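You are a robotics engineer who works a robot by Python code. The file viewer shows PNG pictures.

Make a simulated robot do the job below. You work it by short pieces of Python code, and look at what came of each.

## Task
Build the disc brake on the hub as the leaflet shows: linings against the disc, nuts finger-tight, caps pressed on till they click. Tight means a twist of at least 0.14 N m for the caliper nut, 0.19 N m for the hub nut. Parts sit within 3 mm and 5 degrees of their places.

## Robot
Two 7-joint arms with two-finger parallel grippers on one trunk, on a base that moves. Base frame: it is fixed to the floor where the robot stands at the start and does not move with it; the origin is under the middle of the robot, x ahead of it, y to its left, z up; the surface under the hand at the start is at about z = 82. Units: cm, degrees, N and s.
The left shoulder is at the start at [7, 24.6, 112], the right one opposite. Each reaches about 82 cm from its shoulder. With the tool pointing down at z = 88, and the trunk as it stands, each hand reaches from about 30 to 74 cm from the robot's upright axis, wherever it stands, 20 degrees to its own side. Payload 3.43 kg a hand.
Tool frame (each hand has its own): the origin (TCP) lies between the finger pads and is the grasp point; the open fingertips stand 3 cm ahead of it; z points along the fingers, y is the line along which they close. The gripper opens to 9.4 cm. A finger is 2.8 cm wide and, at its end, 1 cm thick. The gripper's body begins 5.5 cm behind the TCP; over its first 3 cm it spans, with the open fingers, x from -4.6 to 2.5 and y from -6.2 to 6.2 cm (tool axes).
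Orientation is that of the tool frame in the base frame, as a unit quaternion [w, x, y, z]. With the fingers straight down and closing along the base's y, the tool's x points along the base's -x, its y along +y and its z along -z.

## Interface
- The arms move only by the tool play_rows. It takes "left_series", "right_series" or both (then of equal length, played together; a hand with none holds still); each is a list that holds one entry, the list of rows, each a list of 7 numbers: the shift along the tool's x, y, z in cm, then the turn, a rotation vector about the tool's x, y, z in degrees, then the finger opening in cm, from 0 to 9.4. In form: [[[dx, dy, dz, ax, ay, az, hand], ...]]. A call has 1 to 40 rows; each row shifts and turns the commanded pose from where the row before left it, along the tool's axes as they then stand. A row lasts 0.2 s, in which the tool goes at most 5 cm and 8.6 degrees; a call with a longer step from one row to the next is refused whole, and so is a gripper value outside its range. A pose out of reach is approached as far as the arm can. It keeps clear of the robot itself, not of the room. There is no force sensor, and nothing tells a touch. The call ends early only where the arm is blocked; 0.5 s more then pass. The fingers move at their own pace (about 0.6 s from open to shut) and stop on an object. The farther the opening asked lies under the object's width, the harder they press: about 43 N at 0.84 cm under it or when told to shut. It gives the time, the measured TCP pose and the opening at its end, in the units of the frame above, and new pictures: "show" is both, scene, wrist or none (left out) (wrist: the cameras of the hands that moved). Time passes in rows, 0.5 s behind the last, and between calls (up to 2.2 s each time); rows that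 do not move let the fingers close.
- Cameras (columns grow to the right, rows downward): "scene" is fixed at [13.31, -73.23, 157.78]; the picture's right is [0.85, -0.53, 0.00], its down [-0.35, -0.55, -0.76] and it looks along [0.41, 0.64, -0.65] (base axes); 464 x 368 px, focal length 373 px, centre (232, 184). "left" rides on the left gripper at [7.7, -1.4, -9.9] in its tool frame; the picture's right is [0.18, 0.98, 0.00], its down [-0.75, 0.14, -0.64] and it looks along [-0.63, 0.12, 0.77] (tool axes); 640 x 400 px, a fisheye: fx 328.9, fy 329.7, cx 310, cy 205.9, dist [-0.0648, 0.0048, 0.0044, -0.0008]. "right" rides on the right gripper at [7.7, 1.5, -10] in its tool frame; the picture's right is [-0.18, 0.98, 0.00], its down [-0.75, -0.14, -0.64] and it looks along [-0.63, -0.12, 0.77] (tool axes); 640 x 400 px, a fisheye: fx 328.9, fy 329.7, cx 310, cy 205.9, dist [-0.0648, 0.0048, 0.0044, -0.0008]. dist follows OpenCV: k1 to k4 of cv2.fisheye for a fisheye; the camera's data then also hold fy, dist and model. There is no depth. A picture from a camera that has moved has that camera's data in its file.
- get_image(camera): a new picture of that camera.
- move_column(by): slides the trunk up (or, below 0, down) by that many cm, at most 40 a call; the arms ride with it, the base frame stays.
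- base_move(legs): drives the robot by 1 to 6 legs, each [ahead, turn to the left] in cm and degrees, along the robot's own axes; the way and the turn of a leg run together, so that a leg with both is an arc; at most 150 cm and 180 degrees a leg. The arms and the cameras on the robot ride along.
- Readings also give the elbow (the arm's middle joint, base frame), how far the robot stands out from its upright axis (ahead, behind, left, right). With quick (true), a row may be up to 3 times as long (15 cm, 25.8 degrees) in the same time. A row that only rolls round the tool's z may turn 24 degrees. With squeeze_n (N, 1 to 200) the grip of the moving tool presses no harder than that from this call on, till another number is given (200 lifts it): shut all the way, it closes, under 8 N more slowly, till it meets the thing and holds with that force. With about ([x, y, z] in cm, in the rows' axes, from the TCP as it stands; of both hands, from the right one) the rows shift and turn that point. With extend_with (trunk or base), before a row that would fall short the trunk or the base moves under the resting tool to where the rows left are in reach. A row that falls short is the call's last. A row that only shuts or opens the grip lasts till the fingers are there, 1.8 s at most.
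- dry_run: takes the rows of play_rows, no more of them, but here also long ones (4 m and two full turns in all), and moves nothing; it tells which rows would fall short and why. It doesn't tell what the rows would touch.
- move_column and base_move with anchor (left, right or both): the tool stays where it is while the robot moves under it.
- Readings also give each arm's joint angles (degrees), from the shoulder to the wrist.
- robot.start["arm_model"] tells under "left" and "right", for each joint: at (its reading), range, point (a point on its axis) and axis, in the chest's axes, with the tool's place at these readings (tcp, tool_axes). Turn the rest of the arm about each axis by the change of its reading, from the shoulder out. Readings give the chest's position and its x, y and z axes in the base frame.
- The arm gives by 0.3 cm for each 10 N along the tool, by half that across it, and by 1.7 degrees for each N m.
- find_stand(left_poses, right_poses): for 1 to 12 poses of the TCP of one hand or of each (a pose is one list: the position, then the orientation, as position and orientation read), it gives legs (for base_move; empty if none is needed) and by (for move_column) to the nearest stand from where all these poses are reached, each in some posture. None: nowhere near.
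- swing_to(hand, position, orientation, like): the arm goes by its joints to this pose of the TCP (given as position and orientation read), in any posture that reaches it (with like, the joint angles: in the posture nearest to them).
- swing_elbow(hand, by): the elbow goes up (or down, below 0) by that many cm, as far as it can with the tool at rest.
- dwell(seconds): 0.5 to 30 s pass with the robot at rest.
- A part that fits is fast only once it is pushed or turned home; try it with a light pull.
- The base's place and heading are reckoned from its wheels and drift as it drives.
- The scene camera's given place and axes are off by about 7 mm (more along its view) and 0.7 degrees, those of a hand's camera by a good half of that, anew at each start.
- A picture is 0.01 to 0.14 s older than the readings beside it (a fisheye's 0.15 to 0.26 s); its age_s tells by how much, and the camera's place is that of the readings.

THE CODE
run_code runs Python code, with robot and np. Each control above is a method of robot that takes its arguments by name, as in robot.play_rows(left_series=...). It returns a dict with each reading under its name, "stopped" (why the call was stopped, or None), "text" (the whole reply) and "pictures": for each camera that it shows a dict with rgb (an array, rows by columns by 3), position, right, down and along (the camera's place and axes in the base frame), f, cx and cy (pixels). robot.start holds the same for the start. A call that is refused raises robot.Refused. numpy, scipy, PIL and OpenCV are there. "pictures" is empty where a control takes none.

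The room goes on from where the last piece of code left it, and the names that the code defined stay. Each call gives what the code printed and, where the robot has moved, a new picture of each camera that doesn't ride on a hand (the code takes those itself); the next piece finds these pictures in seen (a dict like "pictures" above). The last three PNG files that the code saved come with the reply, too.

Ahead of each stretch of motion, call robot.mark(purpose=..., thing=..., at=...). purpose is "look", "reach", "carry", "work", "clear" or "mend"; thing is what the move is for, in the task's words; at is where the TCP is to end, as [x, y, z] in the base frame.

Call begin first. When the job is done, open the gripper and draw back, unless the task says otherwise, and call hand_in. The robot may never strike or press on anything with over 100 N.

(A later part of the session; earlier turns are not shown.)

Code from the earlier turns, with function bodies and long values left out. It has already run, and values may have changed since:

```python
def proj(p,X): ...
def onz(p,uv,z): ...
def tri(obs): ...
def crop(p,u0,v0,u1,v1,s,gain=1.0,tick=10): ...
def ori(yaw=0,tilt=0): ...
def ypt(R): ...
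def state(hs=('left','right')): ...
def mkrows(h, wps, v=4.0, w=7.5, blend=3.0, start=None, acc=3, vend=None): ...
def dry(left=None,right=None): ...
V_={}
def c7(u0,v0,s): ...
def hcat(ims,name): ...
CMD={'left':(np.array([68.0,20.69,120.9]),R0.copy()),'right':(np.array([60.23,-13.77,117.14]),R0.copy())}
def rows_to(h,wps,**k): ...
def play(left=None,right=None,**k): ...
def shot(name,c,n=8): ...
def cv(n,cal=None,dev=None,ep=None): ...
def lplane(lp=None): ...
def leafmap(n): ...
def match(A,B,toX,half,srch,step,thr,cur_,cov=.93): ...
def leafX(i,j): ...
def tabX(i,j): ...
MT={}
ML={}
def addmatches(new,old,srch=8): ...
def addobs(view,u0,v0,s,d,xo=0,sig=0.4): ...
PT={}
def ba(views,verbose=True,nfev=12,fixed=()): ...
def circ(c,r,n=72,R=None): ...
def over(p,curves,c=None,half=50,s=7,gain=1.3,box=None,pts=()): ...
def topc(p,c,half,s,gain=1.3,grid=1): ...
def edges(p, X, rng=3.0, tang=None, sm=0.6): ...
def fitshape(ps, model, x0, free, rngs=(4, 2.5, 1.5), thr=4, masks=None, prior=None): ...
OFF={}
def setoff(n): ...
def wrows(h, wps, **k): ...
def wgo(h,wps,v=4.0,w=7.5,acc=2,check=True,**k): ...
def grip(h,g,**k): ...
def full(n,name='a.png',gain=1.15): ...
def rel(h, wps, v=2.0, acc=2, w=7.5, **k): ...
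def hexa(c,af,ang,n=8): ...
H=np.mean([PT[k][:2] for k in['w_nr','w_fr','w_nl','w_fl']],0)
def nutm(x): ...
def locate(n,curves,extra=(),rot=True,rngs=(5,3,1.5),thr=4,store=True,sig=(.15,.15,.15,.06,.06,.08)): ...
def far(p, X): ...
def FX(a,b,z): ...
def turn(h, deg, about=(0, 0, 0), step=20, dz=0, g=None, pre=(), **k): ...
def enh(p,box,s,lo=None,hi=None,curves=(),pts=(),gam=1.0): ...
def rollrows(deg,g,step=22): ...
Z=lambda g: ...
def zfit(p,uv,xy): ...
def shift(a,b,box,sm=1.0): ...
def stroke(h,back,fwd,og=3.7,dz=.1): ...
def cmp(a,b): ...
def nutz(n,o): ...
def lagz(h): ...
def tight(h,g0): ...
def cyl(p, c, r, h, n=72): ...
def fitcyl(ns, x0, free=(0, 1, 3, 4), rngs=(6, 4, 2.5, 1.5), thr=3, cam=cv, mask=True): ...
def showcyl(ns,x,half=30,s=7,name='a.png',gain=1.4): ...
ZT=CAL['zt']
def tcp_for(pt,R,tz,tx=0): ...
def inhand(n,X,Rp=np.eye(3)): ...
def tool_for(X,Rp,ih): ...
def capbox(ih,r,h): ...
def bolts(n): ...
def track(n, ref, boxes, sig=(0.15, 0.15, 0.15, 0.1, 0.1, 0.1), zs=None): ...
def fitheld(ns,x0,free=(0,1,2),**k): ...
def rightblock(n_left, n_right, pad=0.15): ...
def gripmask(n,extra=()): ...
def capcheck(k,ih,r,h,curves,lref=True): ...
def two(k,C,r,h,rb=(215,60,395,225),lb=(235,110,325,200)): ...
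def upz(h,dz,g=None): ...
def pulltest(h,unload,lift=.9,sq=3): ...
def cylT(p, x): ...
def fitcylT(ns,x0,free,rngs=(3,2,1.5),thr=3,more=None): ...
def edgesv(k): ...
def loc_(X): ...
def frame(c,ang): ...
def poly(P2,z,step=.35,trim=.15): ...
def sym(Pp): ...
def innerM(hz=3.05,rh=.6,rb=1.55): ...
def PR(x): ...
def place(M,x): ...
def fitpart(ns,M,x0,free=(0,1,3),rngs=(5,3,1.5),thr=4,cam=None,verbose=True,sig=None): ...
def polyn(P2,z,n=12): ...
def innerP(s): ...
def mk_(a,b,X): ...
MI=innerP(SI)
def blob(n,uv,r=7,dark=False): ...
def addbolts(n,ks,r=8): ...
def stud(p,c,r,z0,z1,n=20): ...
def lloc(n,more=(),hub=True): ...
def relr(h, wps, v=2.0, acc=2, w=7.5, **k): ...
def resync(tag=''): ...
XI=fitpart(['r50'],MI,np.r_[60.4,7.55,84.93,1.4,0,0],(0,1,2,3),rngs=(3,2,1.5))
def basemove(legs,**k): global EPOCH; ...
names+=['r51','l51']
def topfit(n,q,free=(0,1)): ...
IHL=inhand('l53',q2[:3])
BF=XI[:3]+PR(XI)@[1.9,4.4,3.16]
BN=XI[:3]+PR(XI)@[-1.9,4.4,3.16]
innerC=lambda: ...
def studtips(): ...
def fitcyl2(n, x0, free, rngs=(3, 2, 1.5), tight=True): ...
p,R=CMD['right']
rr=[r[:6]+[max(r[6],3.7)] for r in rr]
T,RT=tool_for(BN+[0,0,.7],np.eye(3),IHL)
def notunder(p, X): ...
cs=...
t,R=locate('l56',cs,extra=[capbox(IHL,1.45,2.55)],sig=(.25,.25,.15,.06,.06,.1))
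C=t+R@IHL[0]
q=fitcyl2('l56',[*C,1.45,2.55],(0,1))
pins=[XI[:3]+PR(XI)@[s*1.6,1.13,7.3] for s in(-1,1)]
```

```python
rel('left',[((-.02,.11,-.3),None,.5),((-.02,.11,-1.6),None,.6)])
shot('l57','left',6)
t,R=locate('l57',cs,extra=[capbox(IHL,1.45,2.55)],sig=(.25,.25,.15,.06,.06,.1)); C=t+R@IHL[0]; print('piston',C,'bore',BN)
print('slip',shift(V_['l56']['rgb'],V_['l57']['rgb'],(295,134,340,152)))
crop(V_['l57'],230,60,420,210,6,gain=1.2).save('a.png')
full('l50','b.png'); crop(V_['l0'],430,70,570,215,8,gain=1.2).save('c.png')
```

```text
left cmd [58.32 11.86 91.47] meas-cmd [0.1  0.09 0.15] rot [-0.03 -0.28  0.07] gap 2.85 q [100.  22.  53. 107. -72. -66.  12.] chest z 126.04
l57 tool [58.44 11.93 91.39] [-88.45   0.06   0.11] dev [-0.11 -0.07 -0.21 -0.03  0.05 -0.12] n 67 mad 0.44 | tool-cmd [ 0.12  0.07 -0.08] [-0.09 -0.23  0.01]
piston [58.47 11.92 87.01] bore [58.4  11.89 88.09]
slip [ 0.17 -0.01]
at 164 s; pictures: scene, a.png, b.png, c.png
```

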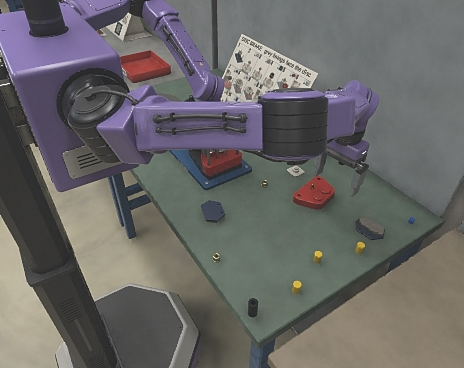

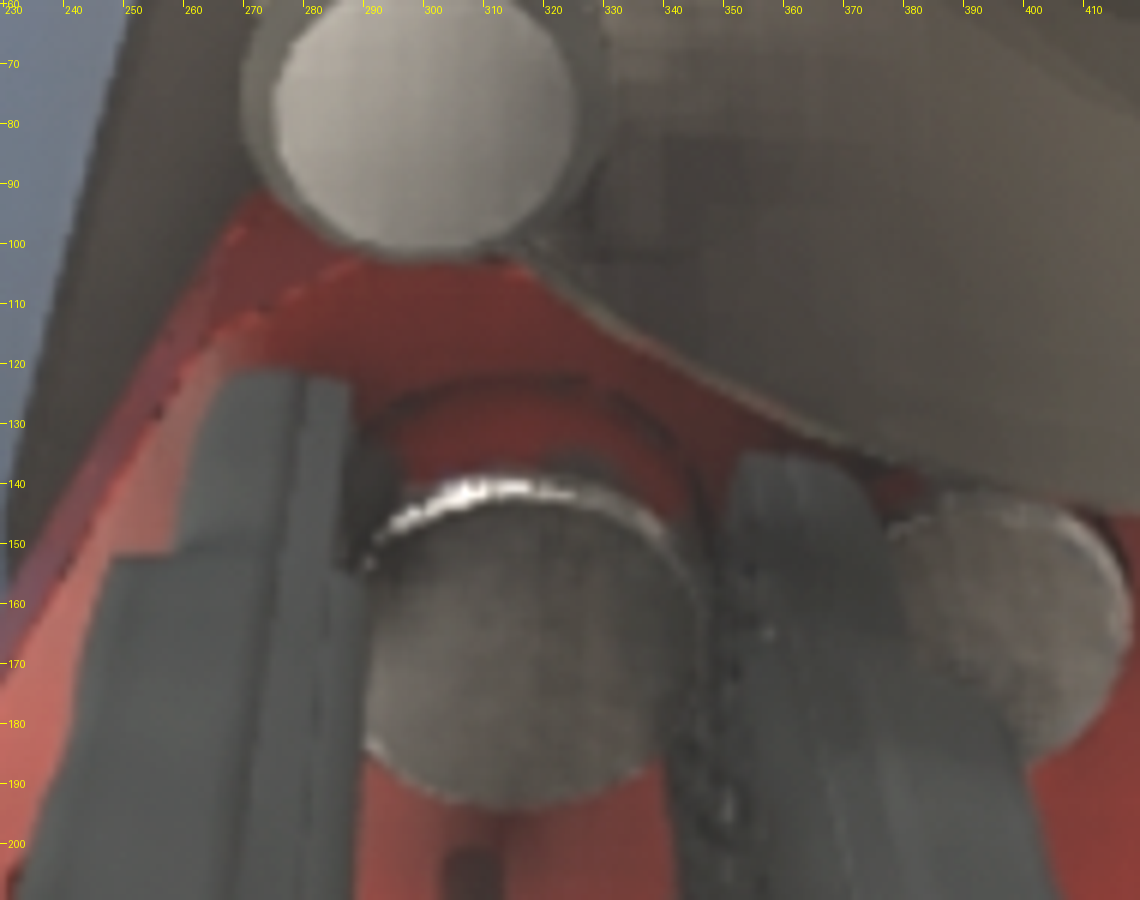

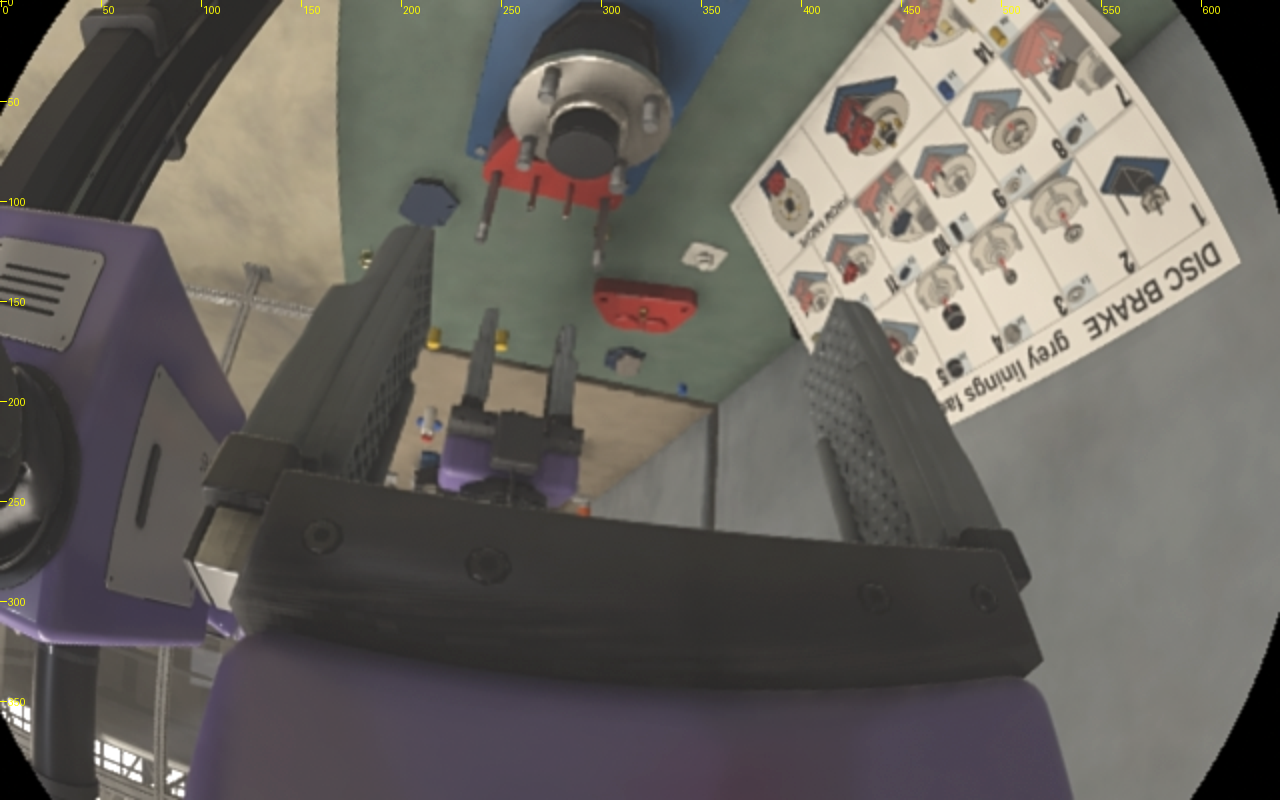

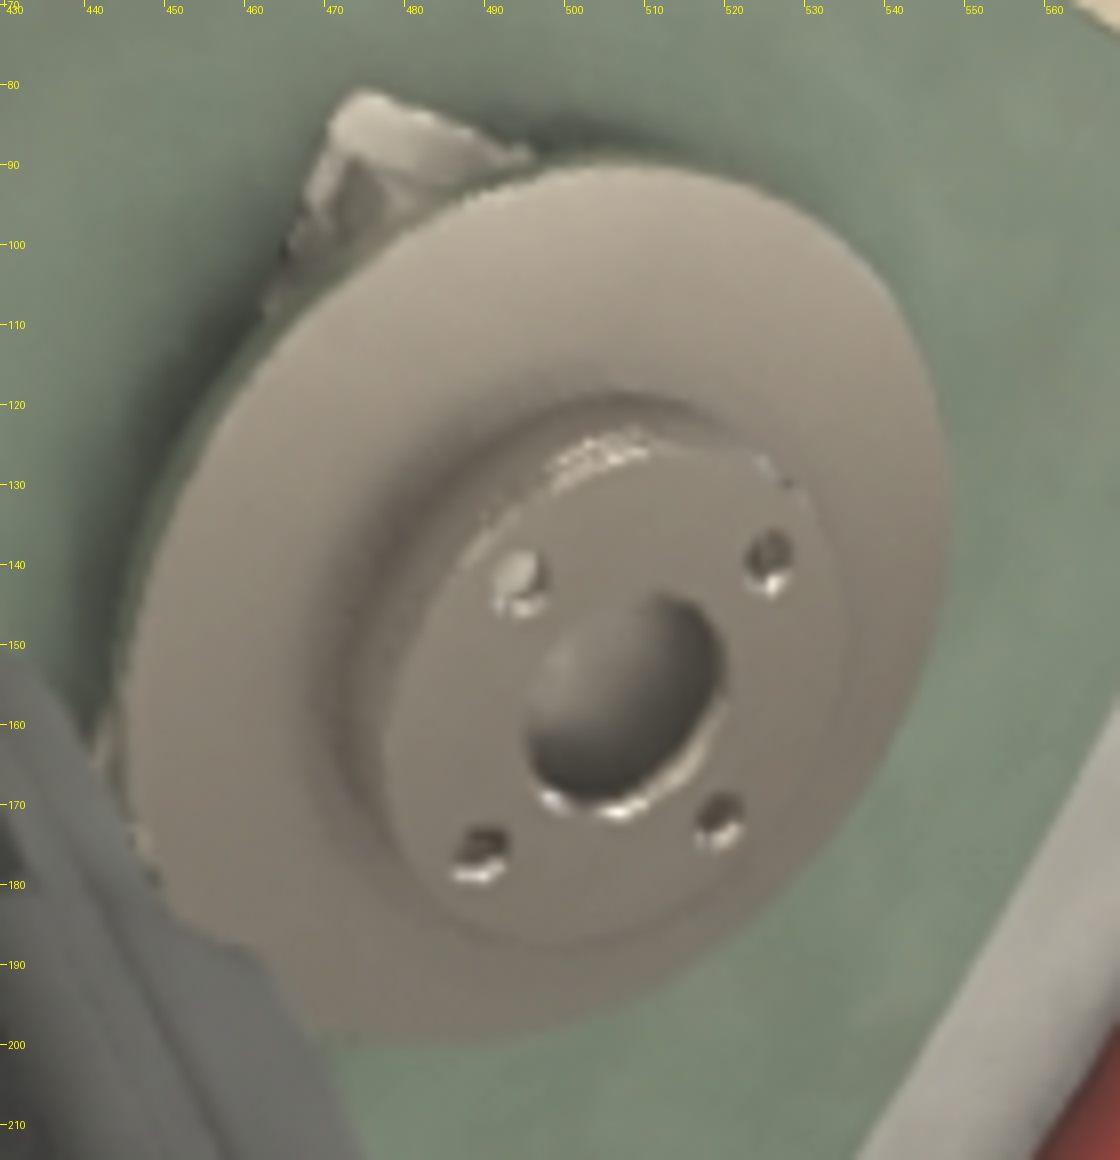

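```python
crop(V_['l1'],445,0,585,105,9,gain=1.0).save('a.png')
hcat([crop(V_['r0'],590,75,640,180,8,gain=1.3),crop(V_['r5'],280,215,460,265,5,gain=1.5)],'b.png')
sc=shot('s57','scene',12); s3_=None
hcat([crop(V_['s1'],125,80,200,135,10,gain=1.3)],'c.png')
```

```text
at 164 s; pictures: a.png, b.png, c.png
```

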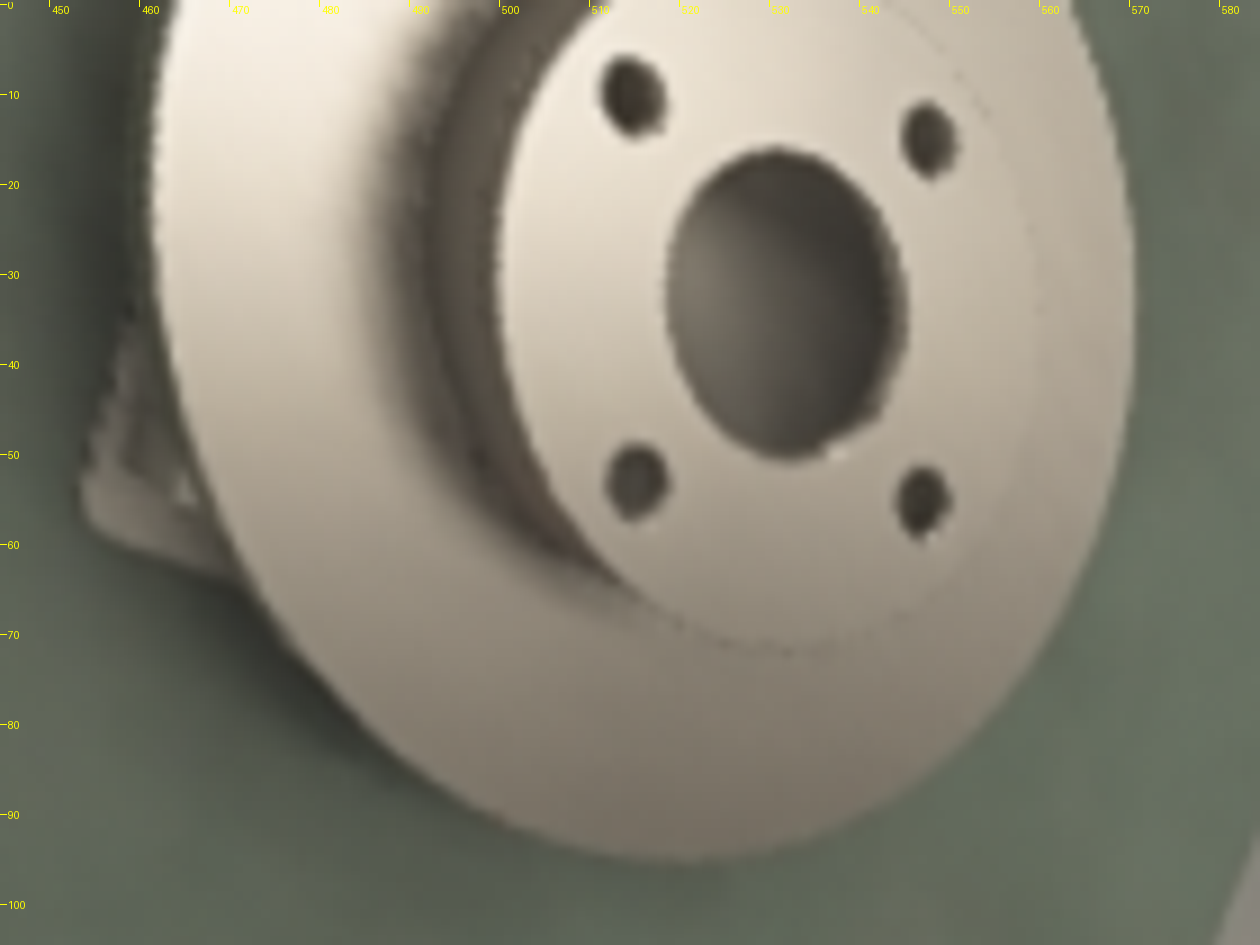

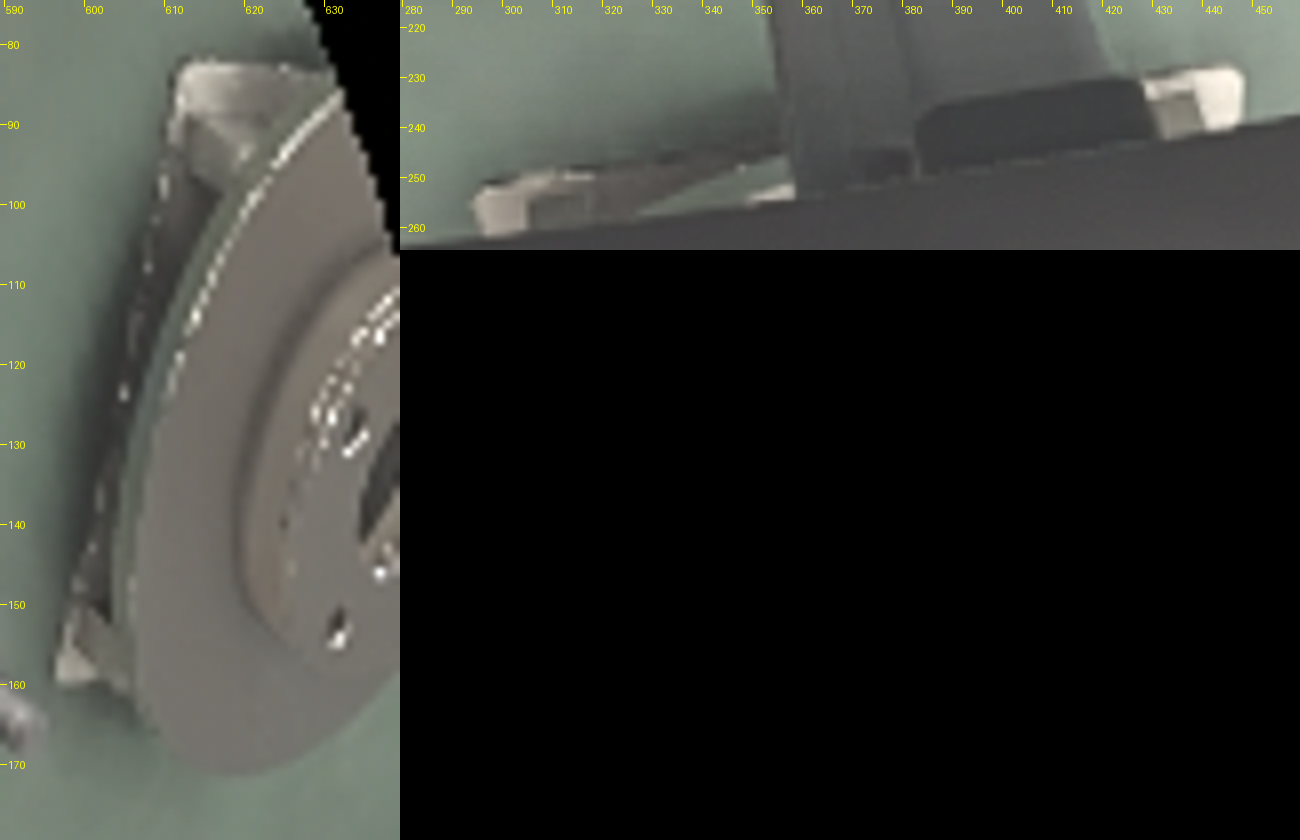

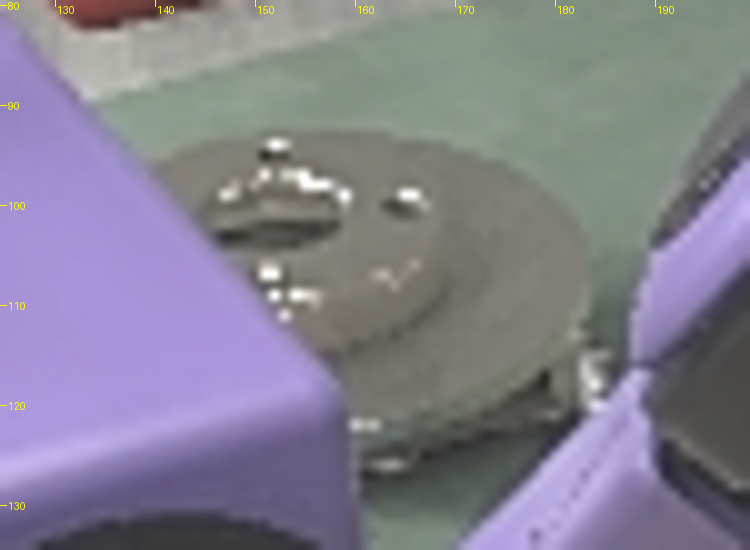

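```python
a=c7(430,70,8); b=c7(445,0,9)
hs=[]
for ua,ub in [((520,585),(633,97)),((770,563),(929,140)),((482,853),(637,481)),((720,820),(923,502))]:
    X,e=tri([(cv('l0'),a(*ua)),(cv('l1'),b(*ub))]); print(X,e); hs.append(X)
hs=np.array(hs); DC=hs.mean(0); print(DC,[np.degrees(np.arctan2(*(h-DC)[1::-1])).round(1) for h in hs],np.linalg.norm(hs-DC,axis=1))
ns=['l0','l1','r0']; ps=[cv(n) for n in ns]; ms=[gripmask(n) for n in ns]
def mk_(a,b,X):
    uv=proj(ps[a],X).round().astype(int); ok=(uv[:,0]>3)&(uv[:,0]<636)&(uv[:,1]>3)&(uv[:,1]<396); ok[ok]&=ms[a][uv[ok,1],uv[ok,0]]&(V_[ns[a]]['rgb'][uv[ok,1],np.clip(uv[ok,0]+4,0,639)].max(1)>8); return ok
for z,r in((DC[2]-2.7,11.5),(DC[2],6.7),(DC[2],2.95)):
    print(fitshape(ps,lambda x:[circ(x[:3],x[3],120)],[DC[0],DC[1],z,r],[0,1,2,3],rngs=(5,3,2,1.5),masks=mk_))
print('stand corner',tri([(cv('l0'),a(350,100)),(cv('r0'),c7(590,75,8)(180,70))]),onz(cv('l1'),b(85,515),82.3))
x=fitshape(ps,lambda x:[circ(x[:3],x[3],120)],[DC[0],DC[1],DC[2]-2.7,11.5],[0,1,2,3],rngs=(5,3,2,1.5),masks=mk_)[0]
cs_=[circ(x[:3],x[3],120),circ(x[:3]-[0,0,1],x[3],120),circ(DC,6.7),circ(x[:3],6.7)]
hcat([over(cv('l0'),cs_,box=(430,70,570,215),s=6),over(cv('r0'),cs_,box=(590,75,640,180),s=8)],'a.png')
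```

```text
[53.78 48.34 88.41] [0.08343257880977564, 0.09686368589100829]
[51.18 54.86 88.51] [0.034157222972565744, 0.03907629234052878]
[60.32 50.91 88.43] [0.04433411030540697, 0.05287648778748717]
[57.74 57.46 88.48] [0.013320394945148058, 0.015614356666607161]
[55.76 52.89 88.46] [np.float64(-113.5), np.float64(156.7), np.float64(-23.5), np.float64(66.5)] [4.97 4.98 4.97 4.98]
(array([55.74, 53.04, 85.64, 12.04]), 186, 0.25)
(array([55.73, 53.06, 88.18,  6.59]), 176, 0.36)
(array([55.72, 53.07, 88.17,  2.9 ]), 206, 0.38)
stand corner (array([46.34, 43.45, 82.13]), [0.2448127459517497, 0.19503123622729346]) [65.76 43.92 82.3 ]
at 164 s; pictures: a.png
```

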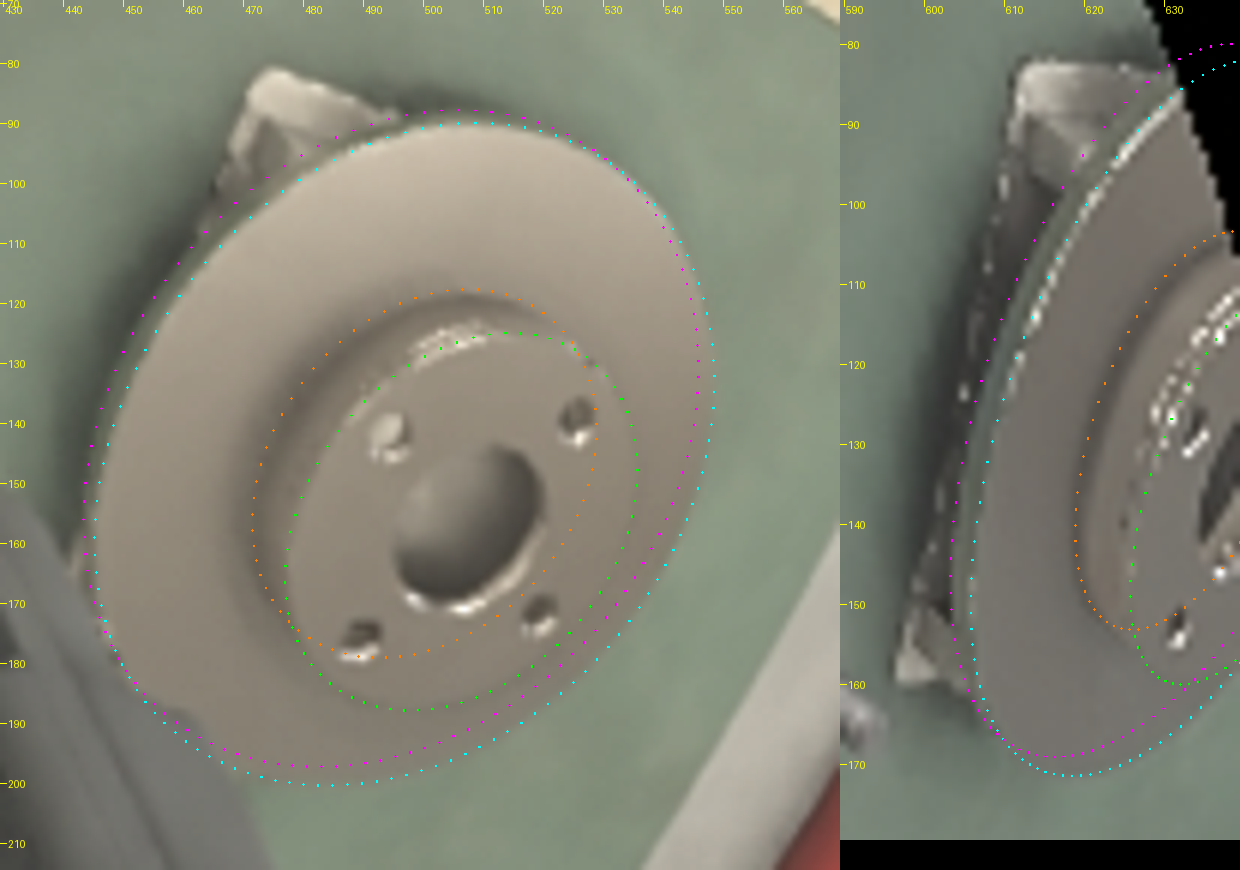

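```python
DC=np.array([55.74,53.0,88.3]); DANG=66.5
robot.mark(purpose='clear',thing='piston',at=[48.5,57.3,97])
p,R=CMD['left']
rl=Z(3.6)+mkrows('left',[(p+[0,0,10.5],None,3.6,3.5),((54,30,104),ori(-40),5),((48.3,57.3,97),ori(20),5.8)],start=CMD['left'],acc=2)
rl=[r[:6]+[max(r[6],3.6)] for r in rl]
if 'every row' in dry(left=rl)['text']:
    play(left=rl)
    robot.mark(purpose='reach',thing='inner pad',at=[82.3,-33.9,85.1])
    basemove([[6.0,0]])
    shot('r58','right',8); shot('l58','left',8); full('l58'); full('r58','b.png')
```

```text
DRY every row is in reach
left cmd [48.3 57.3 97. ] meas-cmd [ 0.08  0.21 -0.06] rot [-0.25  0.07 -0.08] gap 5.8 q [ 135.  126.   44.  117.  -75. -118.   60.] chest z 126.04
None [22.83, 5.64, -0.2] [22.97, 5.87, 126.07]
left meas-cmd [ 0.07  0.16 -0.22] [0.   0.   0.04]
right meas-cmd [ 0.38  0.4  -0.07] [-0.13  0.1   0.36]
at 171 s; pictures: scene, a.png, b.png
```

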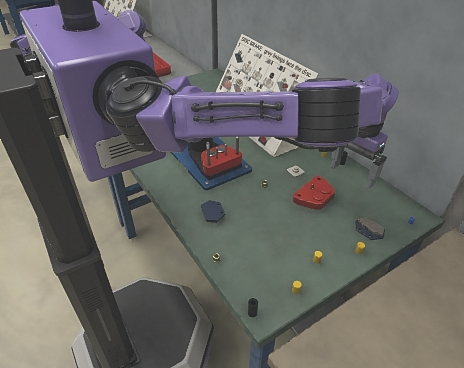

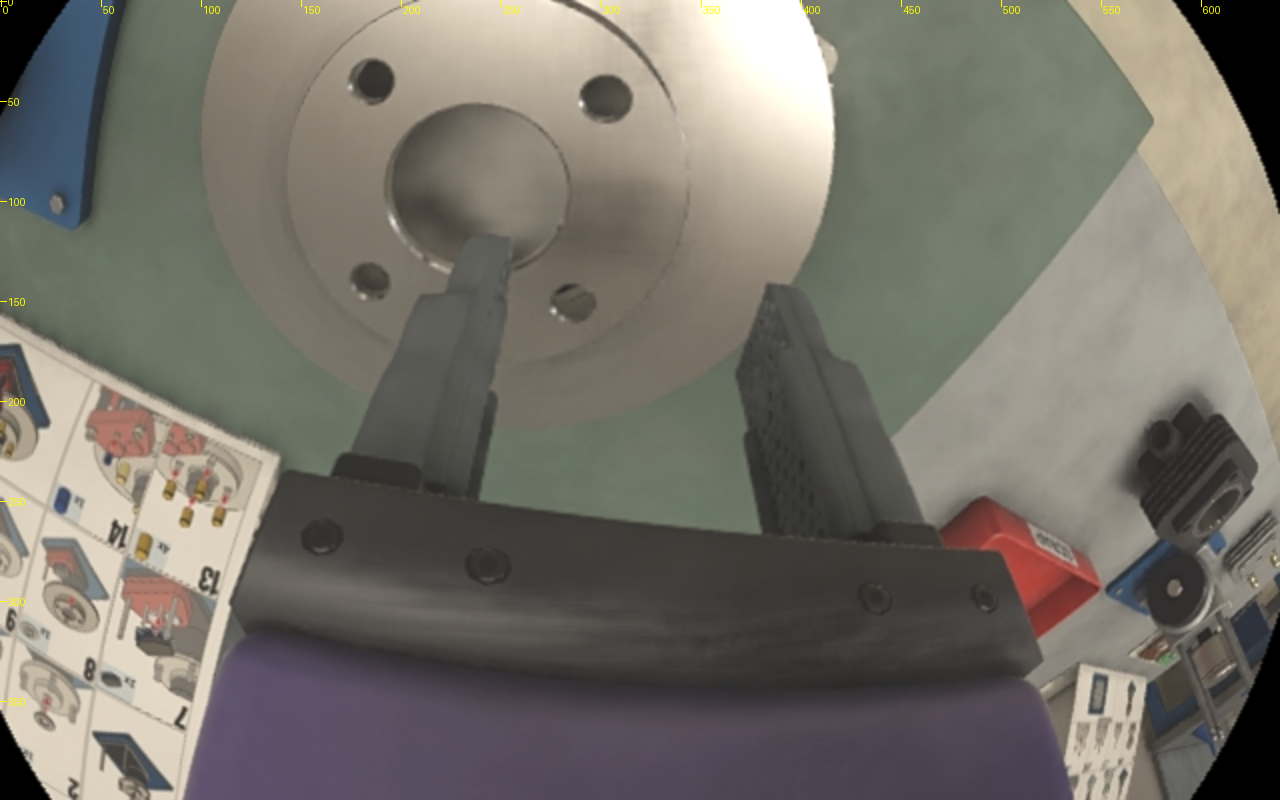

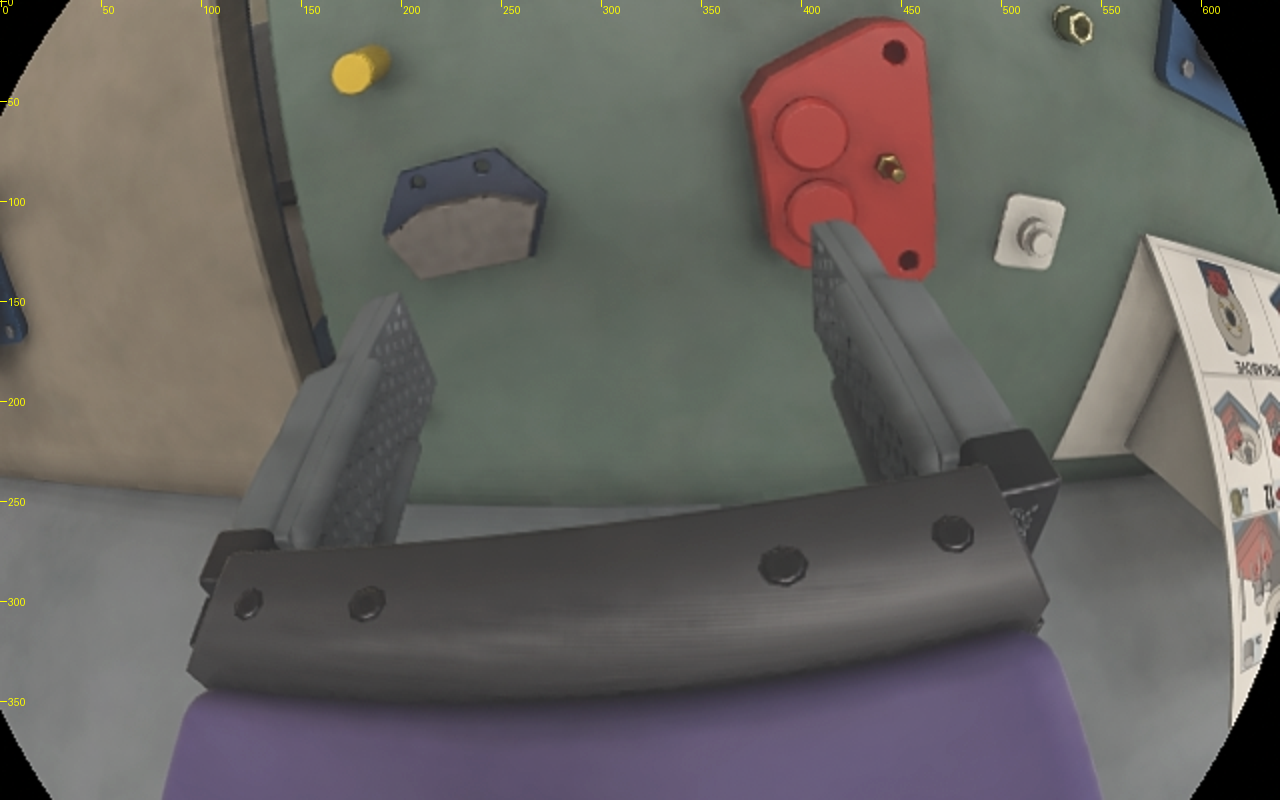

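```python
import inspect
full('r58','a.png'); full('l58','b.png')
state()
```

```text
left [54.37 57.46 96.78] yaw,tilt,roll [20.04 -0.    0.  ] gap 5.8 q [135.3, 125.6, 44.0, 117.4, -75.0, -117.7, 60.5] elb [20.84, 55.24, 114.11]
right [ 78.38 -26.6  100.93] yaw,tilt,roll [11.36 -0.13 -0.1 ] gap 9.32 q [109.3, 51.2, 53.2, 87.3, -52.4, -82.5, 42.1] elb [49.8, -39.97, 130.88]
base [22.83, 5.64, -0.2] chest [22.97, 5.87, 126.07] t 170.7 stopped None
at 171 s; pictures: a.png, b.png
```

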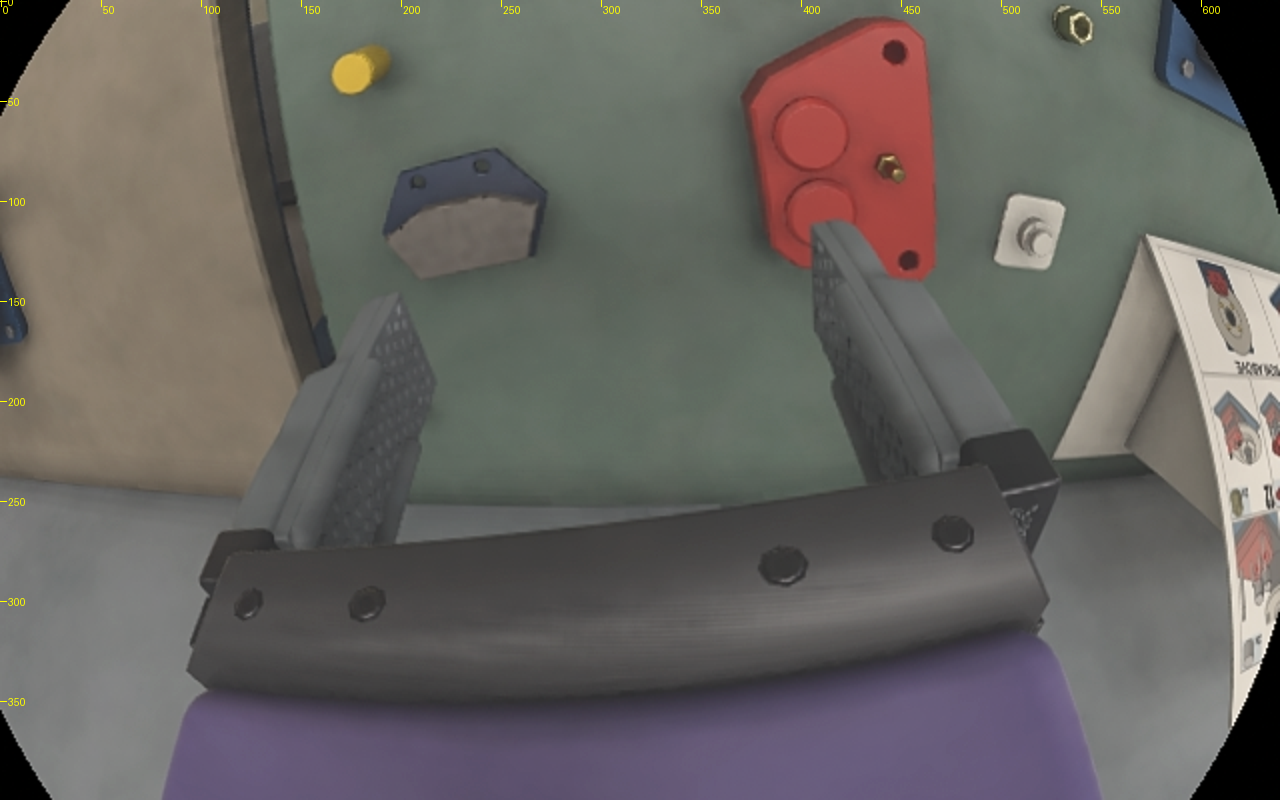

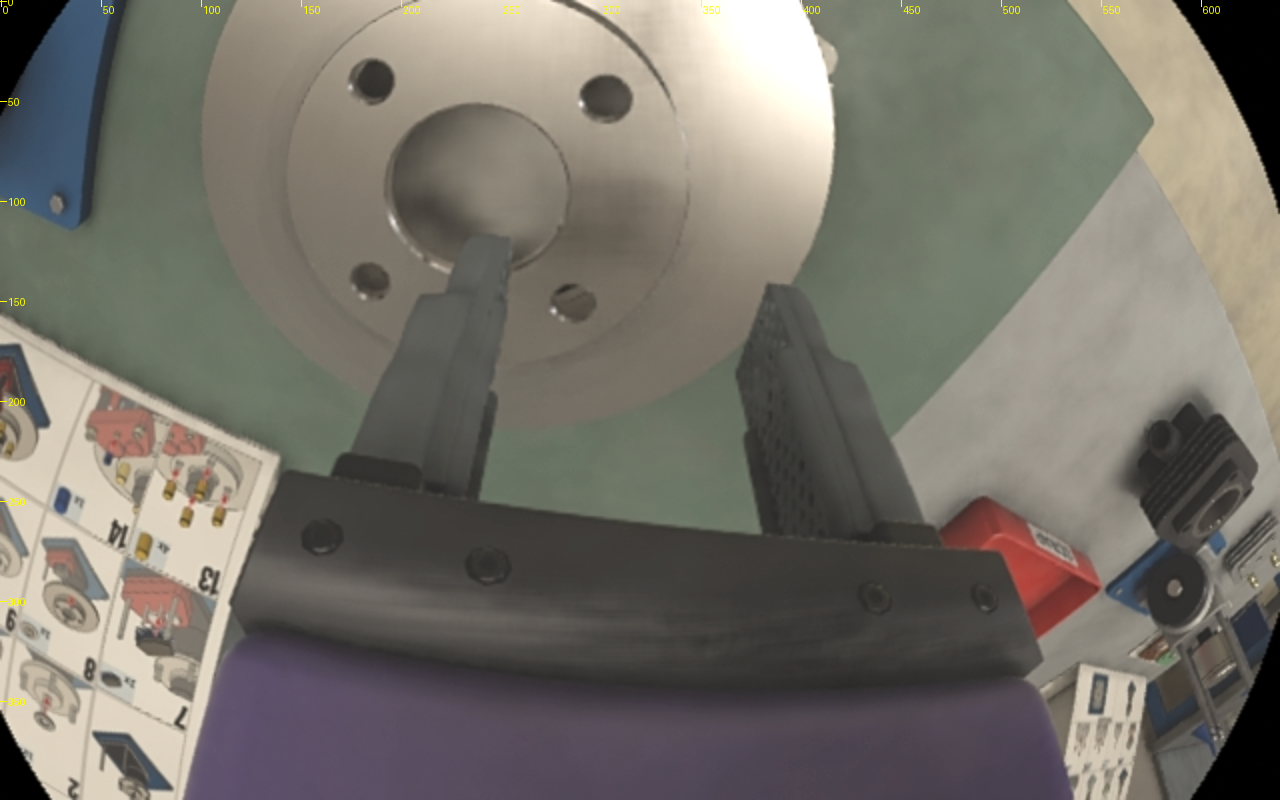

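```python
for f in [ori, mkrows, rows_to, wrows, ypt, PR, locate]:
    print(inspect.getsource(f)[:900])
import time; t0=time.time()
addmatches(['r58','l58'],names)
print([(k,len(m)) for k,m in MT.items() if 'r58' in k or 'l58' in k])
print([(k,len(m)) for k,m in ML.items() if 'r58' in k or 'l58' in k])
addbolts('r58',['b_fr']); addbolts('l58',['b_fl'])
print(time.time()-t0)
```

```text
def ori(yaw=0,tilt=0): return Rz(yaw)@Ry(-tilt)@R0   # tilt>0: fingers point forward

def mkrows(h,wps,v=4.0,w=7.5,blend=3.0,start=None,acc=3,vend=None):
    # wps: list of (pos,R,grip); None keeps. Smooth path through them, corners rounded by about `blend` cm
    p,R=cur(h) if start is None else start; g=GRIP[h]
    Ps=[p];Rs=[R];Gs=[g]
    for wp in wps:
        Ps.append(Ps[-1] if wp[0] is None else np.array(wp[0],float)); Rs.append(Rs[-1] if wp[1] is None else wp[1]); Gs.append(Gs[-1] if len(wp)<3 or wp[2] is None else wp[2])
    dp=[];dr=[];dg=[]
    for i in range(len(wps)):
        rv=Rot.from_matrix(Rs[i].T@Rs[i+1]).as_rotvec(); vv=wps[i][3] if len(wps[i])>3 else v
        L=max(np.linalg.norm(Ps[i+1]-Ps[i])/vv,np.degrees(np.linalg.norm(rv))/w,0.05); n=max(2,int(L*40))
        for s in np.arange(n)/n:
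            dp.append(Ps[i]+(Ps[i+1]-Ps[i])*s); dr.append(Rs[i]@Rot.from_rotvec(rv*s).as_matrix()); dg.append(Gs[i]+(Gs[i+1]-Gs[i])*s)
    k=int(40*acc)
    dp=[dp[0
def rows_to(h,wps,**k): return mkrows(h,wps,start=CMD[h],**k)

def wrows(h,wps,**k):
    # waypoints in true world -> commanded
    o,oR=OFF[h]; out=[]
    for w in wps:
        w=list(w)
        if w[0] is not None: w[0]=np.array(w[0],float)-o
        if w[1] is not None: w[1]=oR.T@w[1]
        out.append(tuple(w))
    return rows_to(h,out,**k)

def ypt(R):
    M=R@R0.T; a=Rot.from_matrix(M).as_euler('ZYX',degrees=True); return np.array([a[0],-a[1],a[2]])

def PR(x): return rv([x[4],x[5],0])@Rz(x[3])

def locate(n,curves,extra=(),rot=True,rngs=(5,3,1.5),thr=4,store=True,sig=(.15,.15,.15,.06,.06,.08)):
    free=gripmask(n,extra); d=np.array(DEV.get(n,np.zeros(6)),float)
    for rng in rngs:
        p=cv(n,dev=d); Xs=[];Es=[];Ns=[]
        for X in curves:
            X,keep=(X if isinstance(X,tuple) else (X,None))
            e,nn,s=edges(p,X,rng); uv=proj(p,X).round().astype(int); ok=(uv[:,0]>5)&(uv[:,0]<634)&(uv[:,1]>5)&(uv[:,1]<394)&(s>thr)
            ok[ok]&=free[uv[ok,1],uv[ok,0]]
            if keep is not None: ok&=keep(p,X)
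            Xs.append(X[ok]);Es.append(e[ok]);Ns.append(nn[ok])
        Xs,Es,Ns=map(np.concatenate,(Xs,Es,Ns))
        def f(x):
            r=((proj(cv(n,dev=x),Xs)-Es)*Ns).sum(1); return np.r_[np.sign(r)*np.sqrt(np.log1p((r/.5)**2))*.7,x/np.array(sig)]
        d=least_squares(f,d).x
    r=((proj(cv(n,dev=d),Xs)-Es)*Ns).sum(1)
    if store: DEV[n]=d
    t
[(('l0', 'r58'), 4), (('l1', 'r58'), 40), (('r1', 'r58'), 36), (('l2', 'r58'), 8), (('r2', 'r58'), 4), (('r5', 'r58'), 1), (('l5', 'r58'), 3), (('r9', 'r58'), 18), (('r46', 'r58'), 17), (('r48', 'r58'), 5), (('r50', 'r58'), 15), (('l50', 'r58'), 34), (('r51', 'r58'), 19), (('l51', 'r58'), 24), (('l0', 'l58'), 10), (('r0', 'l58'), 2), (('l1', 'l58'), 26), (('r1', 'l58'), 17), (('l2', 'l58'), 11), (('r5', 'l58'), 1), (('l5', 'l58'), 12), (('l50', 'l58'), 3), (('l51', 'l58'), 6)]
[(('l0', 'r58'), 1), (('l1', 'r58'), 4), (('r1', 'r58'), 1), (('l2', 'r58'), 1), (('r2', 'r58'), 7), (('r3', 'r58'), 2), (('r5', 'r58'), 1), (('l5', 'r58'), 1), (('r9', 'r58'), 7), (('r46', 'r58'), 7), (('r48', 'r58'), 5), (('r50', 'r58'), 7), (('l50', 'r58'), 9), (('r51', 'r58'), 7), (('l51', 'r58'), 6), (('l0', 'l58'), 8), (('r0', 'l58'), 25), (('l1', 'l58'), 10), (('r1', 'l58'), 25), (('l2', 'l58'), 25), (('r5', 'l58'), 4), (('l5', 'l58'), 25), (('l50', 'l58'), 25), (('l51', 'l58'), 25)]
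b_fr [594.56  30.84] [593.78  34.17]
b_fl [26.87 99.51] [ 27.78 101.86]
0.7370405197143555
at 171 s; pictures: none, as the robot has not moved
```

```python
names+=['r58','l58']; t0=time.time(); _=ba(names,2); print(time.time()-t0)
setoff('r58'); setoff('l58')
PADP=sym([(2.4,-.7),(4.2,2.2),(3.0,5.3)])
def padM(zp=.5): return [polyn(PADP,zp), circ([1.6,0,zp],.42,20), circ([-1.6,0,zp],.42,20)]
XP1=np.array([80.1,-34.3,ZT,10.8-90,0,0])
ims=[over(cv(n),place(padM(),XP1),c=XP1[:3]+[2,.4,.5],half=50,s=6,gain=1.6) for n in ['r58','r1']]
hcat(ims).save('a.png')
```

```text
it 5 cost 2447
left [ 0.13 -0.42 -0.4  -0.53 -0.16 -0.28] +- [0.02 0.02 0.04 0.03 0.03 0.04]
right [-0.22  0.07 -0.12 -0.44 -0.06 -0.41] +- [0.02 0.01 0.03 0.02 0.03 0.04]
zt [81.96] +- [0.04]
lp [-2.08  5.09  0.12] +- [0.03 0.02 0.04]
fin [1.37 0.11 0.31] +- [0.01 0.01 0.02]
('ep', 0) [0.06 0.09 0.02] +- [0.06 0.06 0.05]
('ep', 2) [0.16 0.06 0.07] +- [0.06 0.05 0.05]
('ep', 3) [-0.28  0.02 -0.06] +- [0.06 0.06 0.05]
r58 [-0.02 -0.07  0.11  0.11 -0.13  0.02]
l58 [ 0.02  0.07  0.13 -0.08  0.01  0.04]
b_nr [53.03  5.   83.56] [0.03 0.03 0.05] {}
b_nl [52.41 30.57 83.6 ] [0.04 0.04 0.06] {}
b_fr [67.87  5.38 83.56] [0.03 0.03 0.05] {}
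b_fl [67.21 30.98 83.59] [0.05 0.04 0.07] {}
sp [60.09 21.45 95.77] [0.04 0.04 0.05] {}
w_nr [56.6  17.86 95.89] [0.03 0.03 0.05] {'r1': 3.5}
w_nl [56.43 24.9  95.96] [0.03 0.03 0.05] {'l5': 1.6}
w_fr [63.65 18.04 95.85] [0.03 0.03 0.04] {'l0': 1.5, 'r1': 2.5, 'l2': 2.8, 'l1': 2.5}
w_fl [63.53 25.11 95.89] [0.03 0.03 0.05] {'l5': 1.8}
c_n [55.22  7.29 96.17] [0.03 0.04 0.05] {'l0': 1.7}
c_f [65.62  7.67 96.05] [0.04 0.03 0.05] {'l0': 3.2, 'l2': 2.7, 'l1': 1.6}
i_hR [ 63.03 -28.52  85.06] [0.04 0.04 0.06] {}
i_hL [ 61.85 -18.16  85.06] [0.04 0.04 0.06] {}
i_bR [ 58.27 -25.72  85.03] [0.04 0.04 0.06] {}
i_bL [ 57.86 -21.96  84.99] [0.04 0.03 0.06] {}
i_pR [ 61.52 -25.07  89.18] [0.04 0.03 0.05] {}
i_pL [ 61.14 -21.88  89.18] [0.04 0.03 0.05] {}
k_top [54.24  5.77 84.68] [0.05 0.05 0.13] {}
k_bot [54.18  5.78 83.2 ] [0.06 0.06 0.15] {'r44': 1.8}
tab 4412 mad 0.62; leaf 4244 mad 0.32; fin 34 mad 0.97; 
35.54558491706848
r58 tool [ 78.05 -26.74 101.  ] [11.31 -0.03  0.05] off [ 0.05  0.26 -0.  ] [0.05 0.04 0.31]
l58 tool [54.15 57.53 96.92] [20.02 -0.01 -0.1 ] off [-0.15  0.23 -0.08] [-0.1  -0.02  0.02]
Traceback (most recent call last):
  File "code99", line 8, in <module>
    hcat(ims).save('a.png')
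    ~~~~^^^^^
TypeError: hcat() missing 1 required positional argument: 'name'
at 171 s; pictures: none, as the robot has not moved
```

```python
hcat(ims,'a.png')
for n in V_:
    p=V_[n]
    if p['cam']=='scene': continue
    c=cv(n)
    out=[]
    for X in ([82.2,-33.9,83],[48.8,-6.2,83]):
        uv=proj(c,np.array(X)); d=np.linalg.norm(c['position']-X)
        ok=5<uv[0]<635 and 5<uv[1]<395 and gripmask(n)[int(uv[1]),int(uv[0])] and (np.array(X)-c['position'])@c['along']>0
        out.append((uv.round(),round(d)) if ok else None)
    if out[0] or out[1]: print(n,out)
```

```text
l0 [(array([ 72., 188.]), 81), (array([170.,  40.]), 53)]
r0 [None, (array([408.,  96.]), 49)]
l1 [(array([ 36., 100.]), 75), None]
r2 [(array([ 42., 187.]), 39), None]
l2 [(array([308., 224.]), 97), None]
l3 [(array([308., 224.]), 97), None]
l5 [(array([307., 224.]), 97), None]
l6 [(array([307., 224.]), 97), None]
l7 [(array([307., 224.]), 97), None]
l9 [(array([307., 224.]), 97), None]
l10 [(array([307., 225.]), 97), None]
l11 [(array([308., 224.]), 97), None]
r12 [(array([ 25., 261.]), 68), (array([25., 39.]), 38)]
l12 [(array([307., 224.]), 97), None]
l13 [(array([307., 224.]), 97), None]
l14 [(array([307., 224.]), 97), None]
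l15 [(array([308., 224.]), 97), None]
l16 [(array([308., 224.]), 97), None]
l17 [(array([307., 225.]), 97), None]
l18 [(array([308., 225.]), 97), None]
l19 [(array([308., 224.]), 97), None]
r22 [(array([ 42., 230.]), 70), (array([11., 30.]), 38)]
l22 [(array([308., 224.]), 97), None]
r23 [(array([ 39., 239.]), 69), None]
l23 [(array([308., 224.]), 97), None]
r24 [(array([ 38., 241.]), 69), None]
l24 [(array([308., 224.]), 97), None]
r25 [(array([ 39., 238.]), 69), None]
l25 [(array([308., 224.]), 97), None]
r26 [(array([ 41., 231.]), 70), (array([ 8., 31.]), 38)]
l26 [(array([308., 224.]), 97), None]
r27 [(array([ 38., 240.]), 69), None]
l27 [(array([308., 224.]), 97), None]
r28 [(array([ 38., 240.]), 69), None]
l28 [(array([308., 224.]), 97), None]
r29 [(array([ 37., 240.]), 69), None]
l29 [(array([309., 224.]), 97), None]
r30 [(array([ 37., 243.]), 69), None]
r31 [(array([ 39., 238.]), 69), None]
l31 [(array([307., 224.]), 97), None]
r32 [(array([ 41., 232.]), 70), (array([ 7., 32.]), 38)]
l32 [(array([308., 224.]), 97), None]
r33 [(array([ 37., 241.]), 69), None]
l33 [(array([308., 224.]), 97), None]
r34 [(array([ 36., 243.]), 69), None]
l34 [(array([307., 224.]), 97), None]
r35 [(array([ 38., 241.]), 69), None]
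l35 [(array([308., 224.]), 97), None]
r36 [(array([ 37., 242.]), 69), None]
l36 [(array([307., 224.]), 97), None]
r37 [(array([ 37., 242.]), 69), None]
r380 [(array([ 38., 241.]), 69), None]
r381 [(array([ 39., 238.]), 69), None]
r382 [(array([ 39., 237.]), 69), None]
r39 [(array([ 41., 231.]), 70), (array([ 7., 32.]), 38)]
l39 [(array([308., 224.]), 97), None]
r40 [(array([ 38., 239.]), 69), None]
l40 [(array([308., 224.]), 97), None]
r41 [(array([ 38., 241.]), 69), None]
l41 [(array([308., 224.]), 97), None]
r42 [(array([ 37., 241.]), 69), None]
l42 [(array([308., 224.]), 97), None]
l43 [(array([308., 224.]), 97), None]
r43 [(array([ 43., 224.]), 70), (array([16., 24.]), 39)]
r44 [None, (array([146., 232.]), 35)]
r45 [None, (array([131., 267.]), 32)]
l46 [(array([307., 225.]), 97), None]
l47 [(array([307., 225.]), 97), None]
l50 [(array([311., 182.]), 102), (array([214., 102.]), 75)]
l51 [(array([326., 186.]), 104), (array([236., 107.]), 75)]
r56 [(array([235., 160.]), 34), None]
r58 [(array([229., 110.]), 31), None]
at 171 s; pictures: a.png
```

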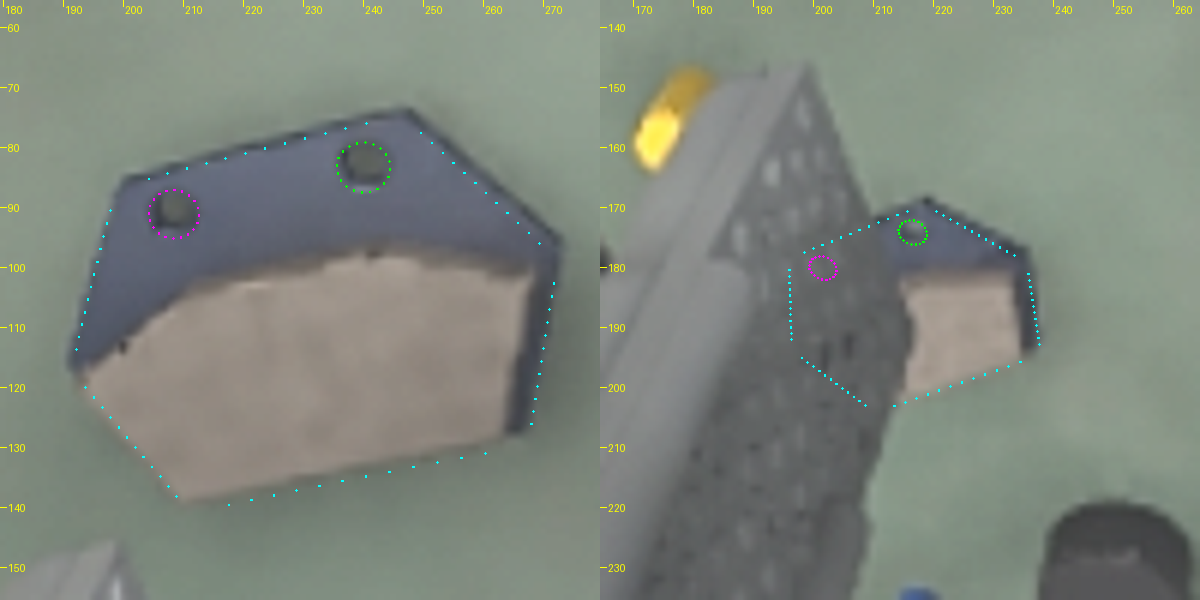

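```python
c=cv('r58')
def px(u0,v0,s,x,y,xo=0): return np.array([u0+(x-xo)/s-.5,v0+y/s-.5])
u,v=proj(c,XP1[:3]+[2,.4,.5]).round().astype(int); u0,v0=u-50,v-50
pts={'bR':(122,179),'bL':(411,107),'wL':(563,240),'wR':(67,366),'fL':(529,433),'hR':(174,210),'hL':(364,165)}
W={k:onz(c,px(u0,v0,6,*p),ZT+.45) for k,p in pts.items()}
o=(W['hR']+W['hL'])/2; a=W['hR']-W['hL']; print(o,np.linalg.norm(a),np.degrees(np.arctan2(a[1],a[0])))
a/=np.linalg.norm(a); b=np.array([-a[1],a[0],0])
for k,w in W.items(): print(k,w,round((w-o)@a,2),round((w-o)@b,2))
hcat([over(cv(n),place(padM(),XP1),c=XP1[:3]+[2,.4,.5],half=45,s=7,gain=1.6) for n in ['r56','r2']],'a.png')
```

```text
[ 80.06 -34.3   82.38] 3.197817453796866 -79.78506703367516
bR [ 79.74 -36.69  82.38] 2.29 -0.74
bL [ 78.85 -31.94  82.38] -2.54 -0.77
wL [ 81.14 -29.68  82.38] -4.36 1.89
wR [ 82.98 -38.1   82.38] 4.26 2.21
fL [ 84.54 -30.34  82.38] -3.1 5.11
hR [ 80.34 -35.88  82.38] 1.6 -0.0
hL [ 79.77 -32.73  82.38] -1.6 -0.0
at 171 s; pictures: a.png
```

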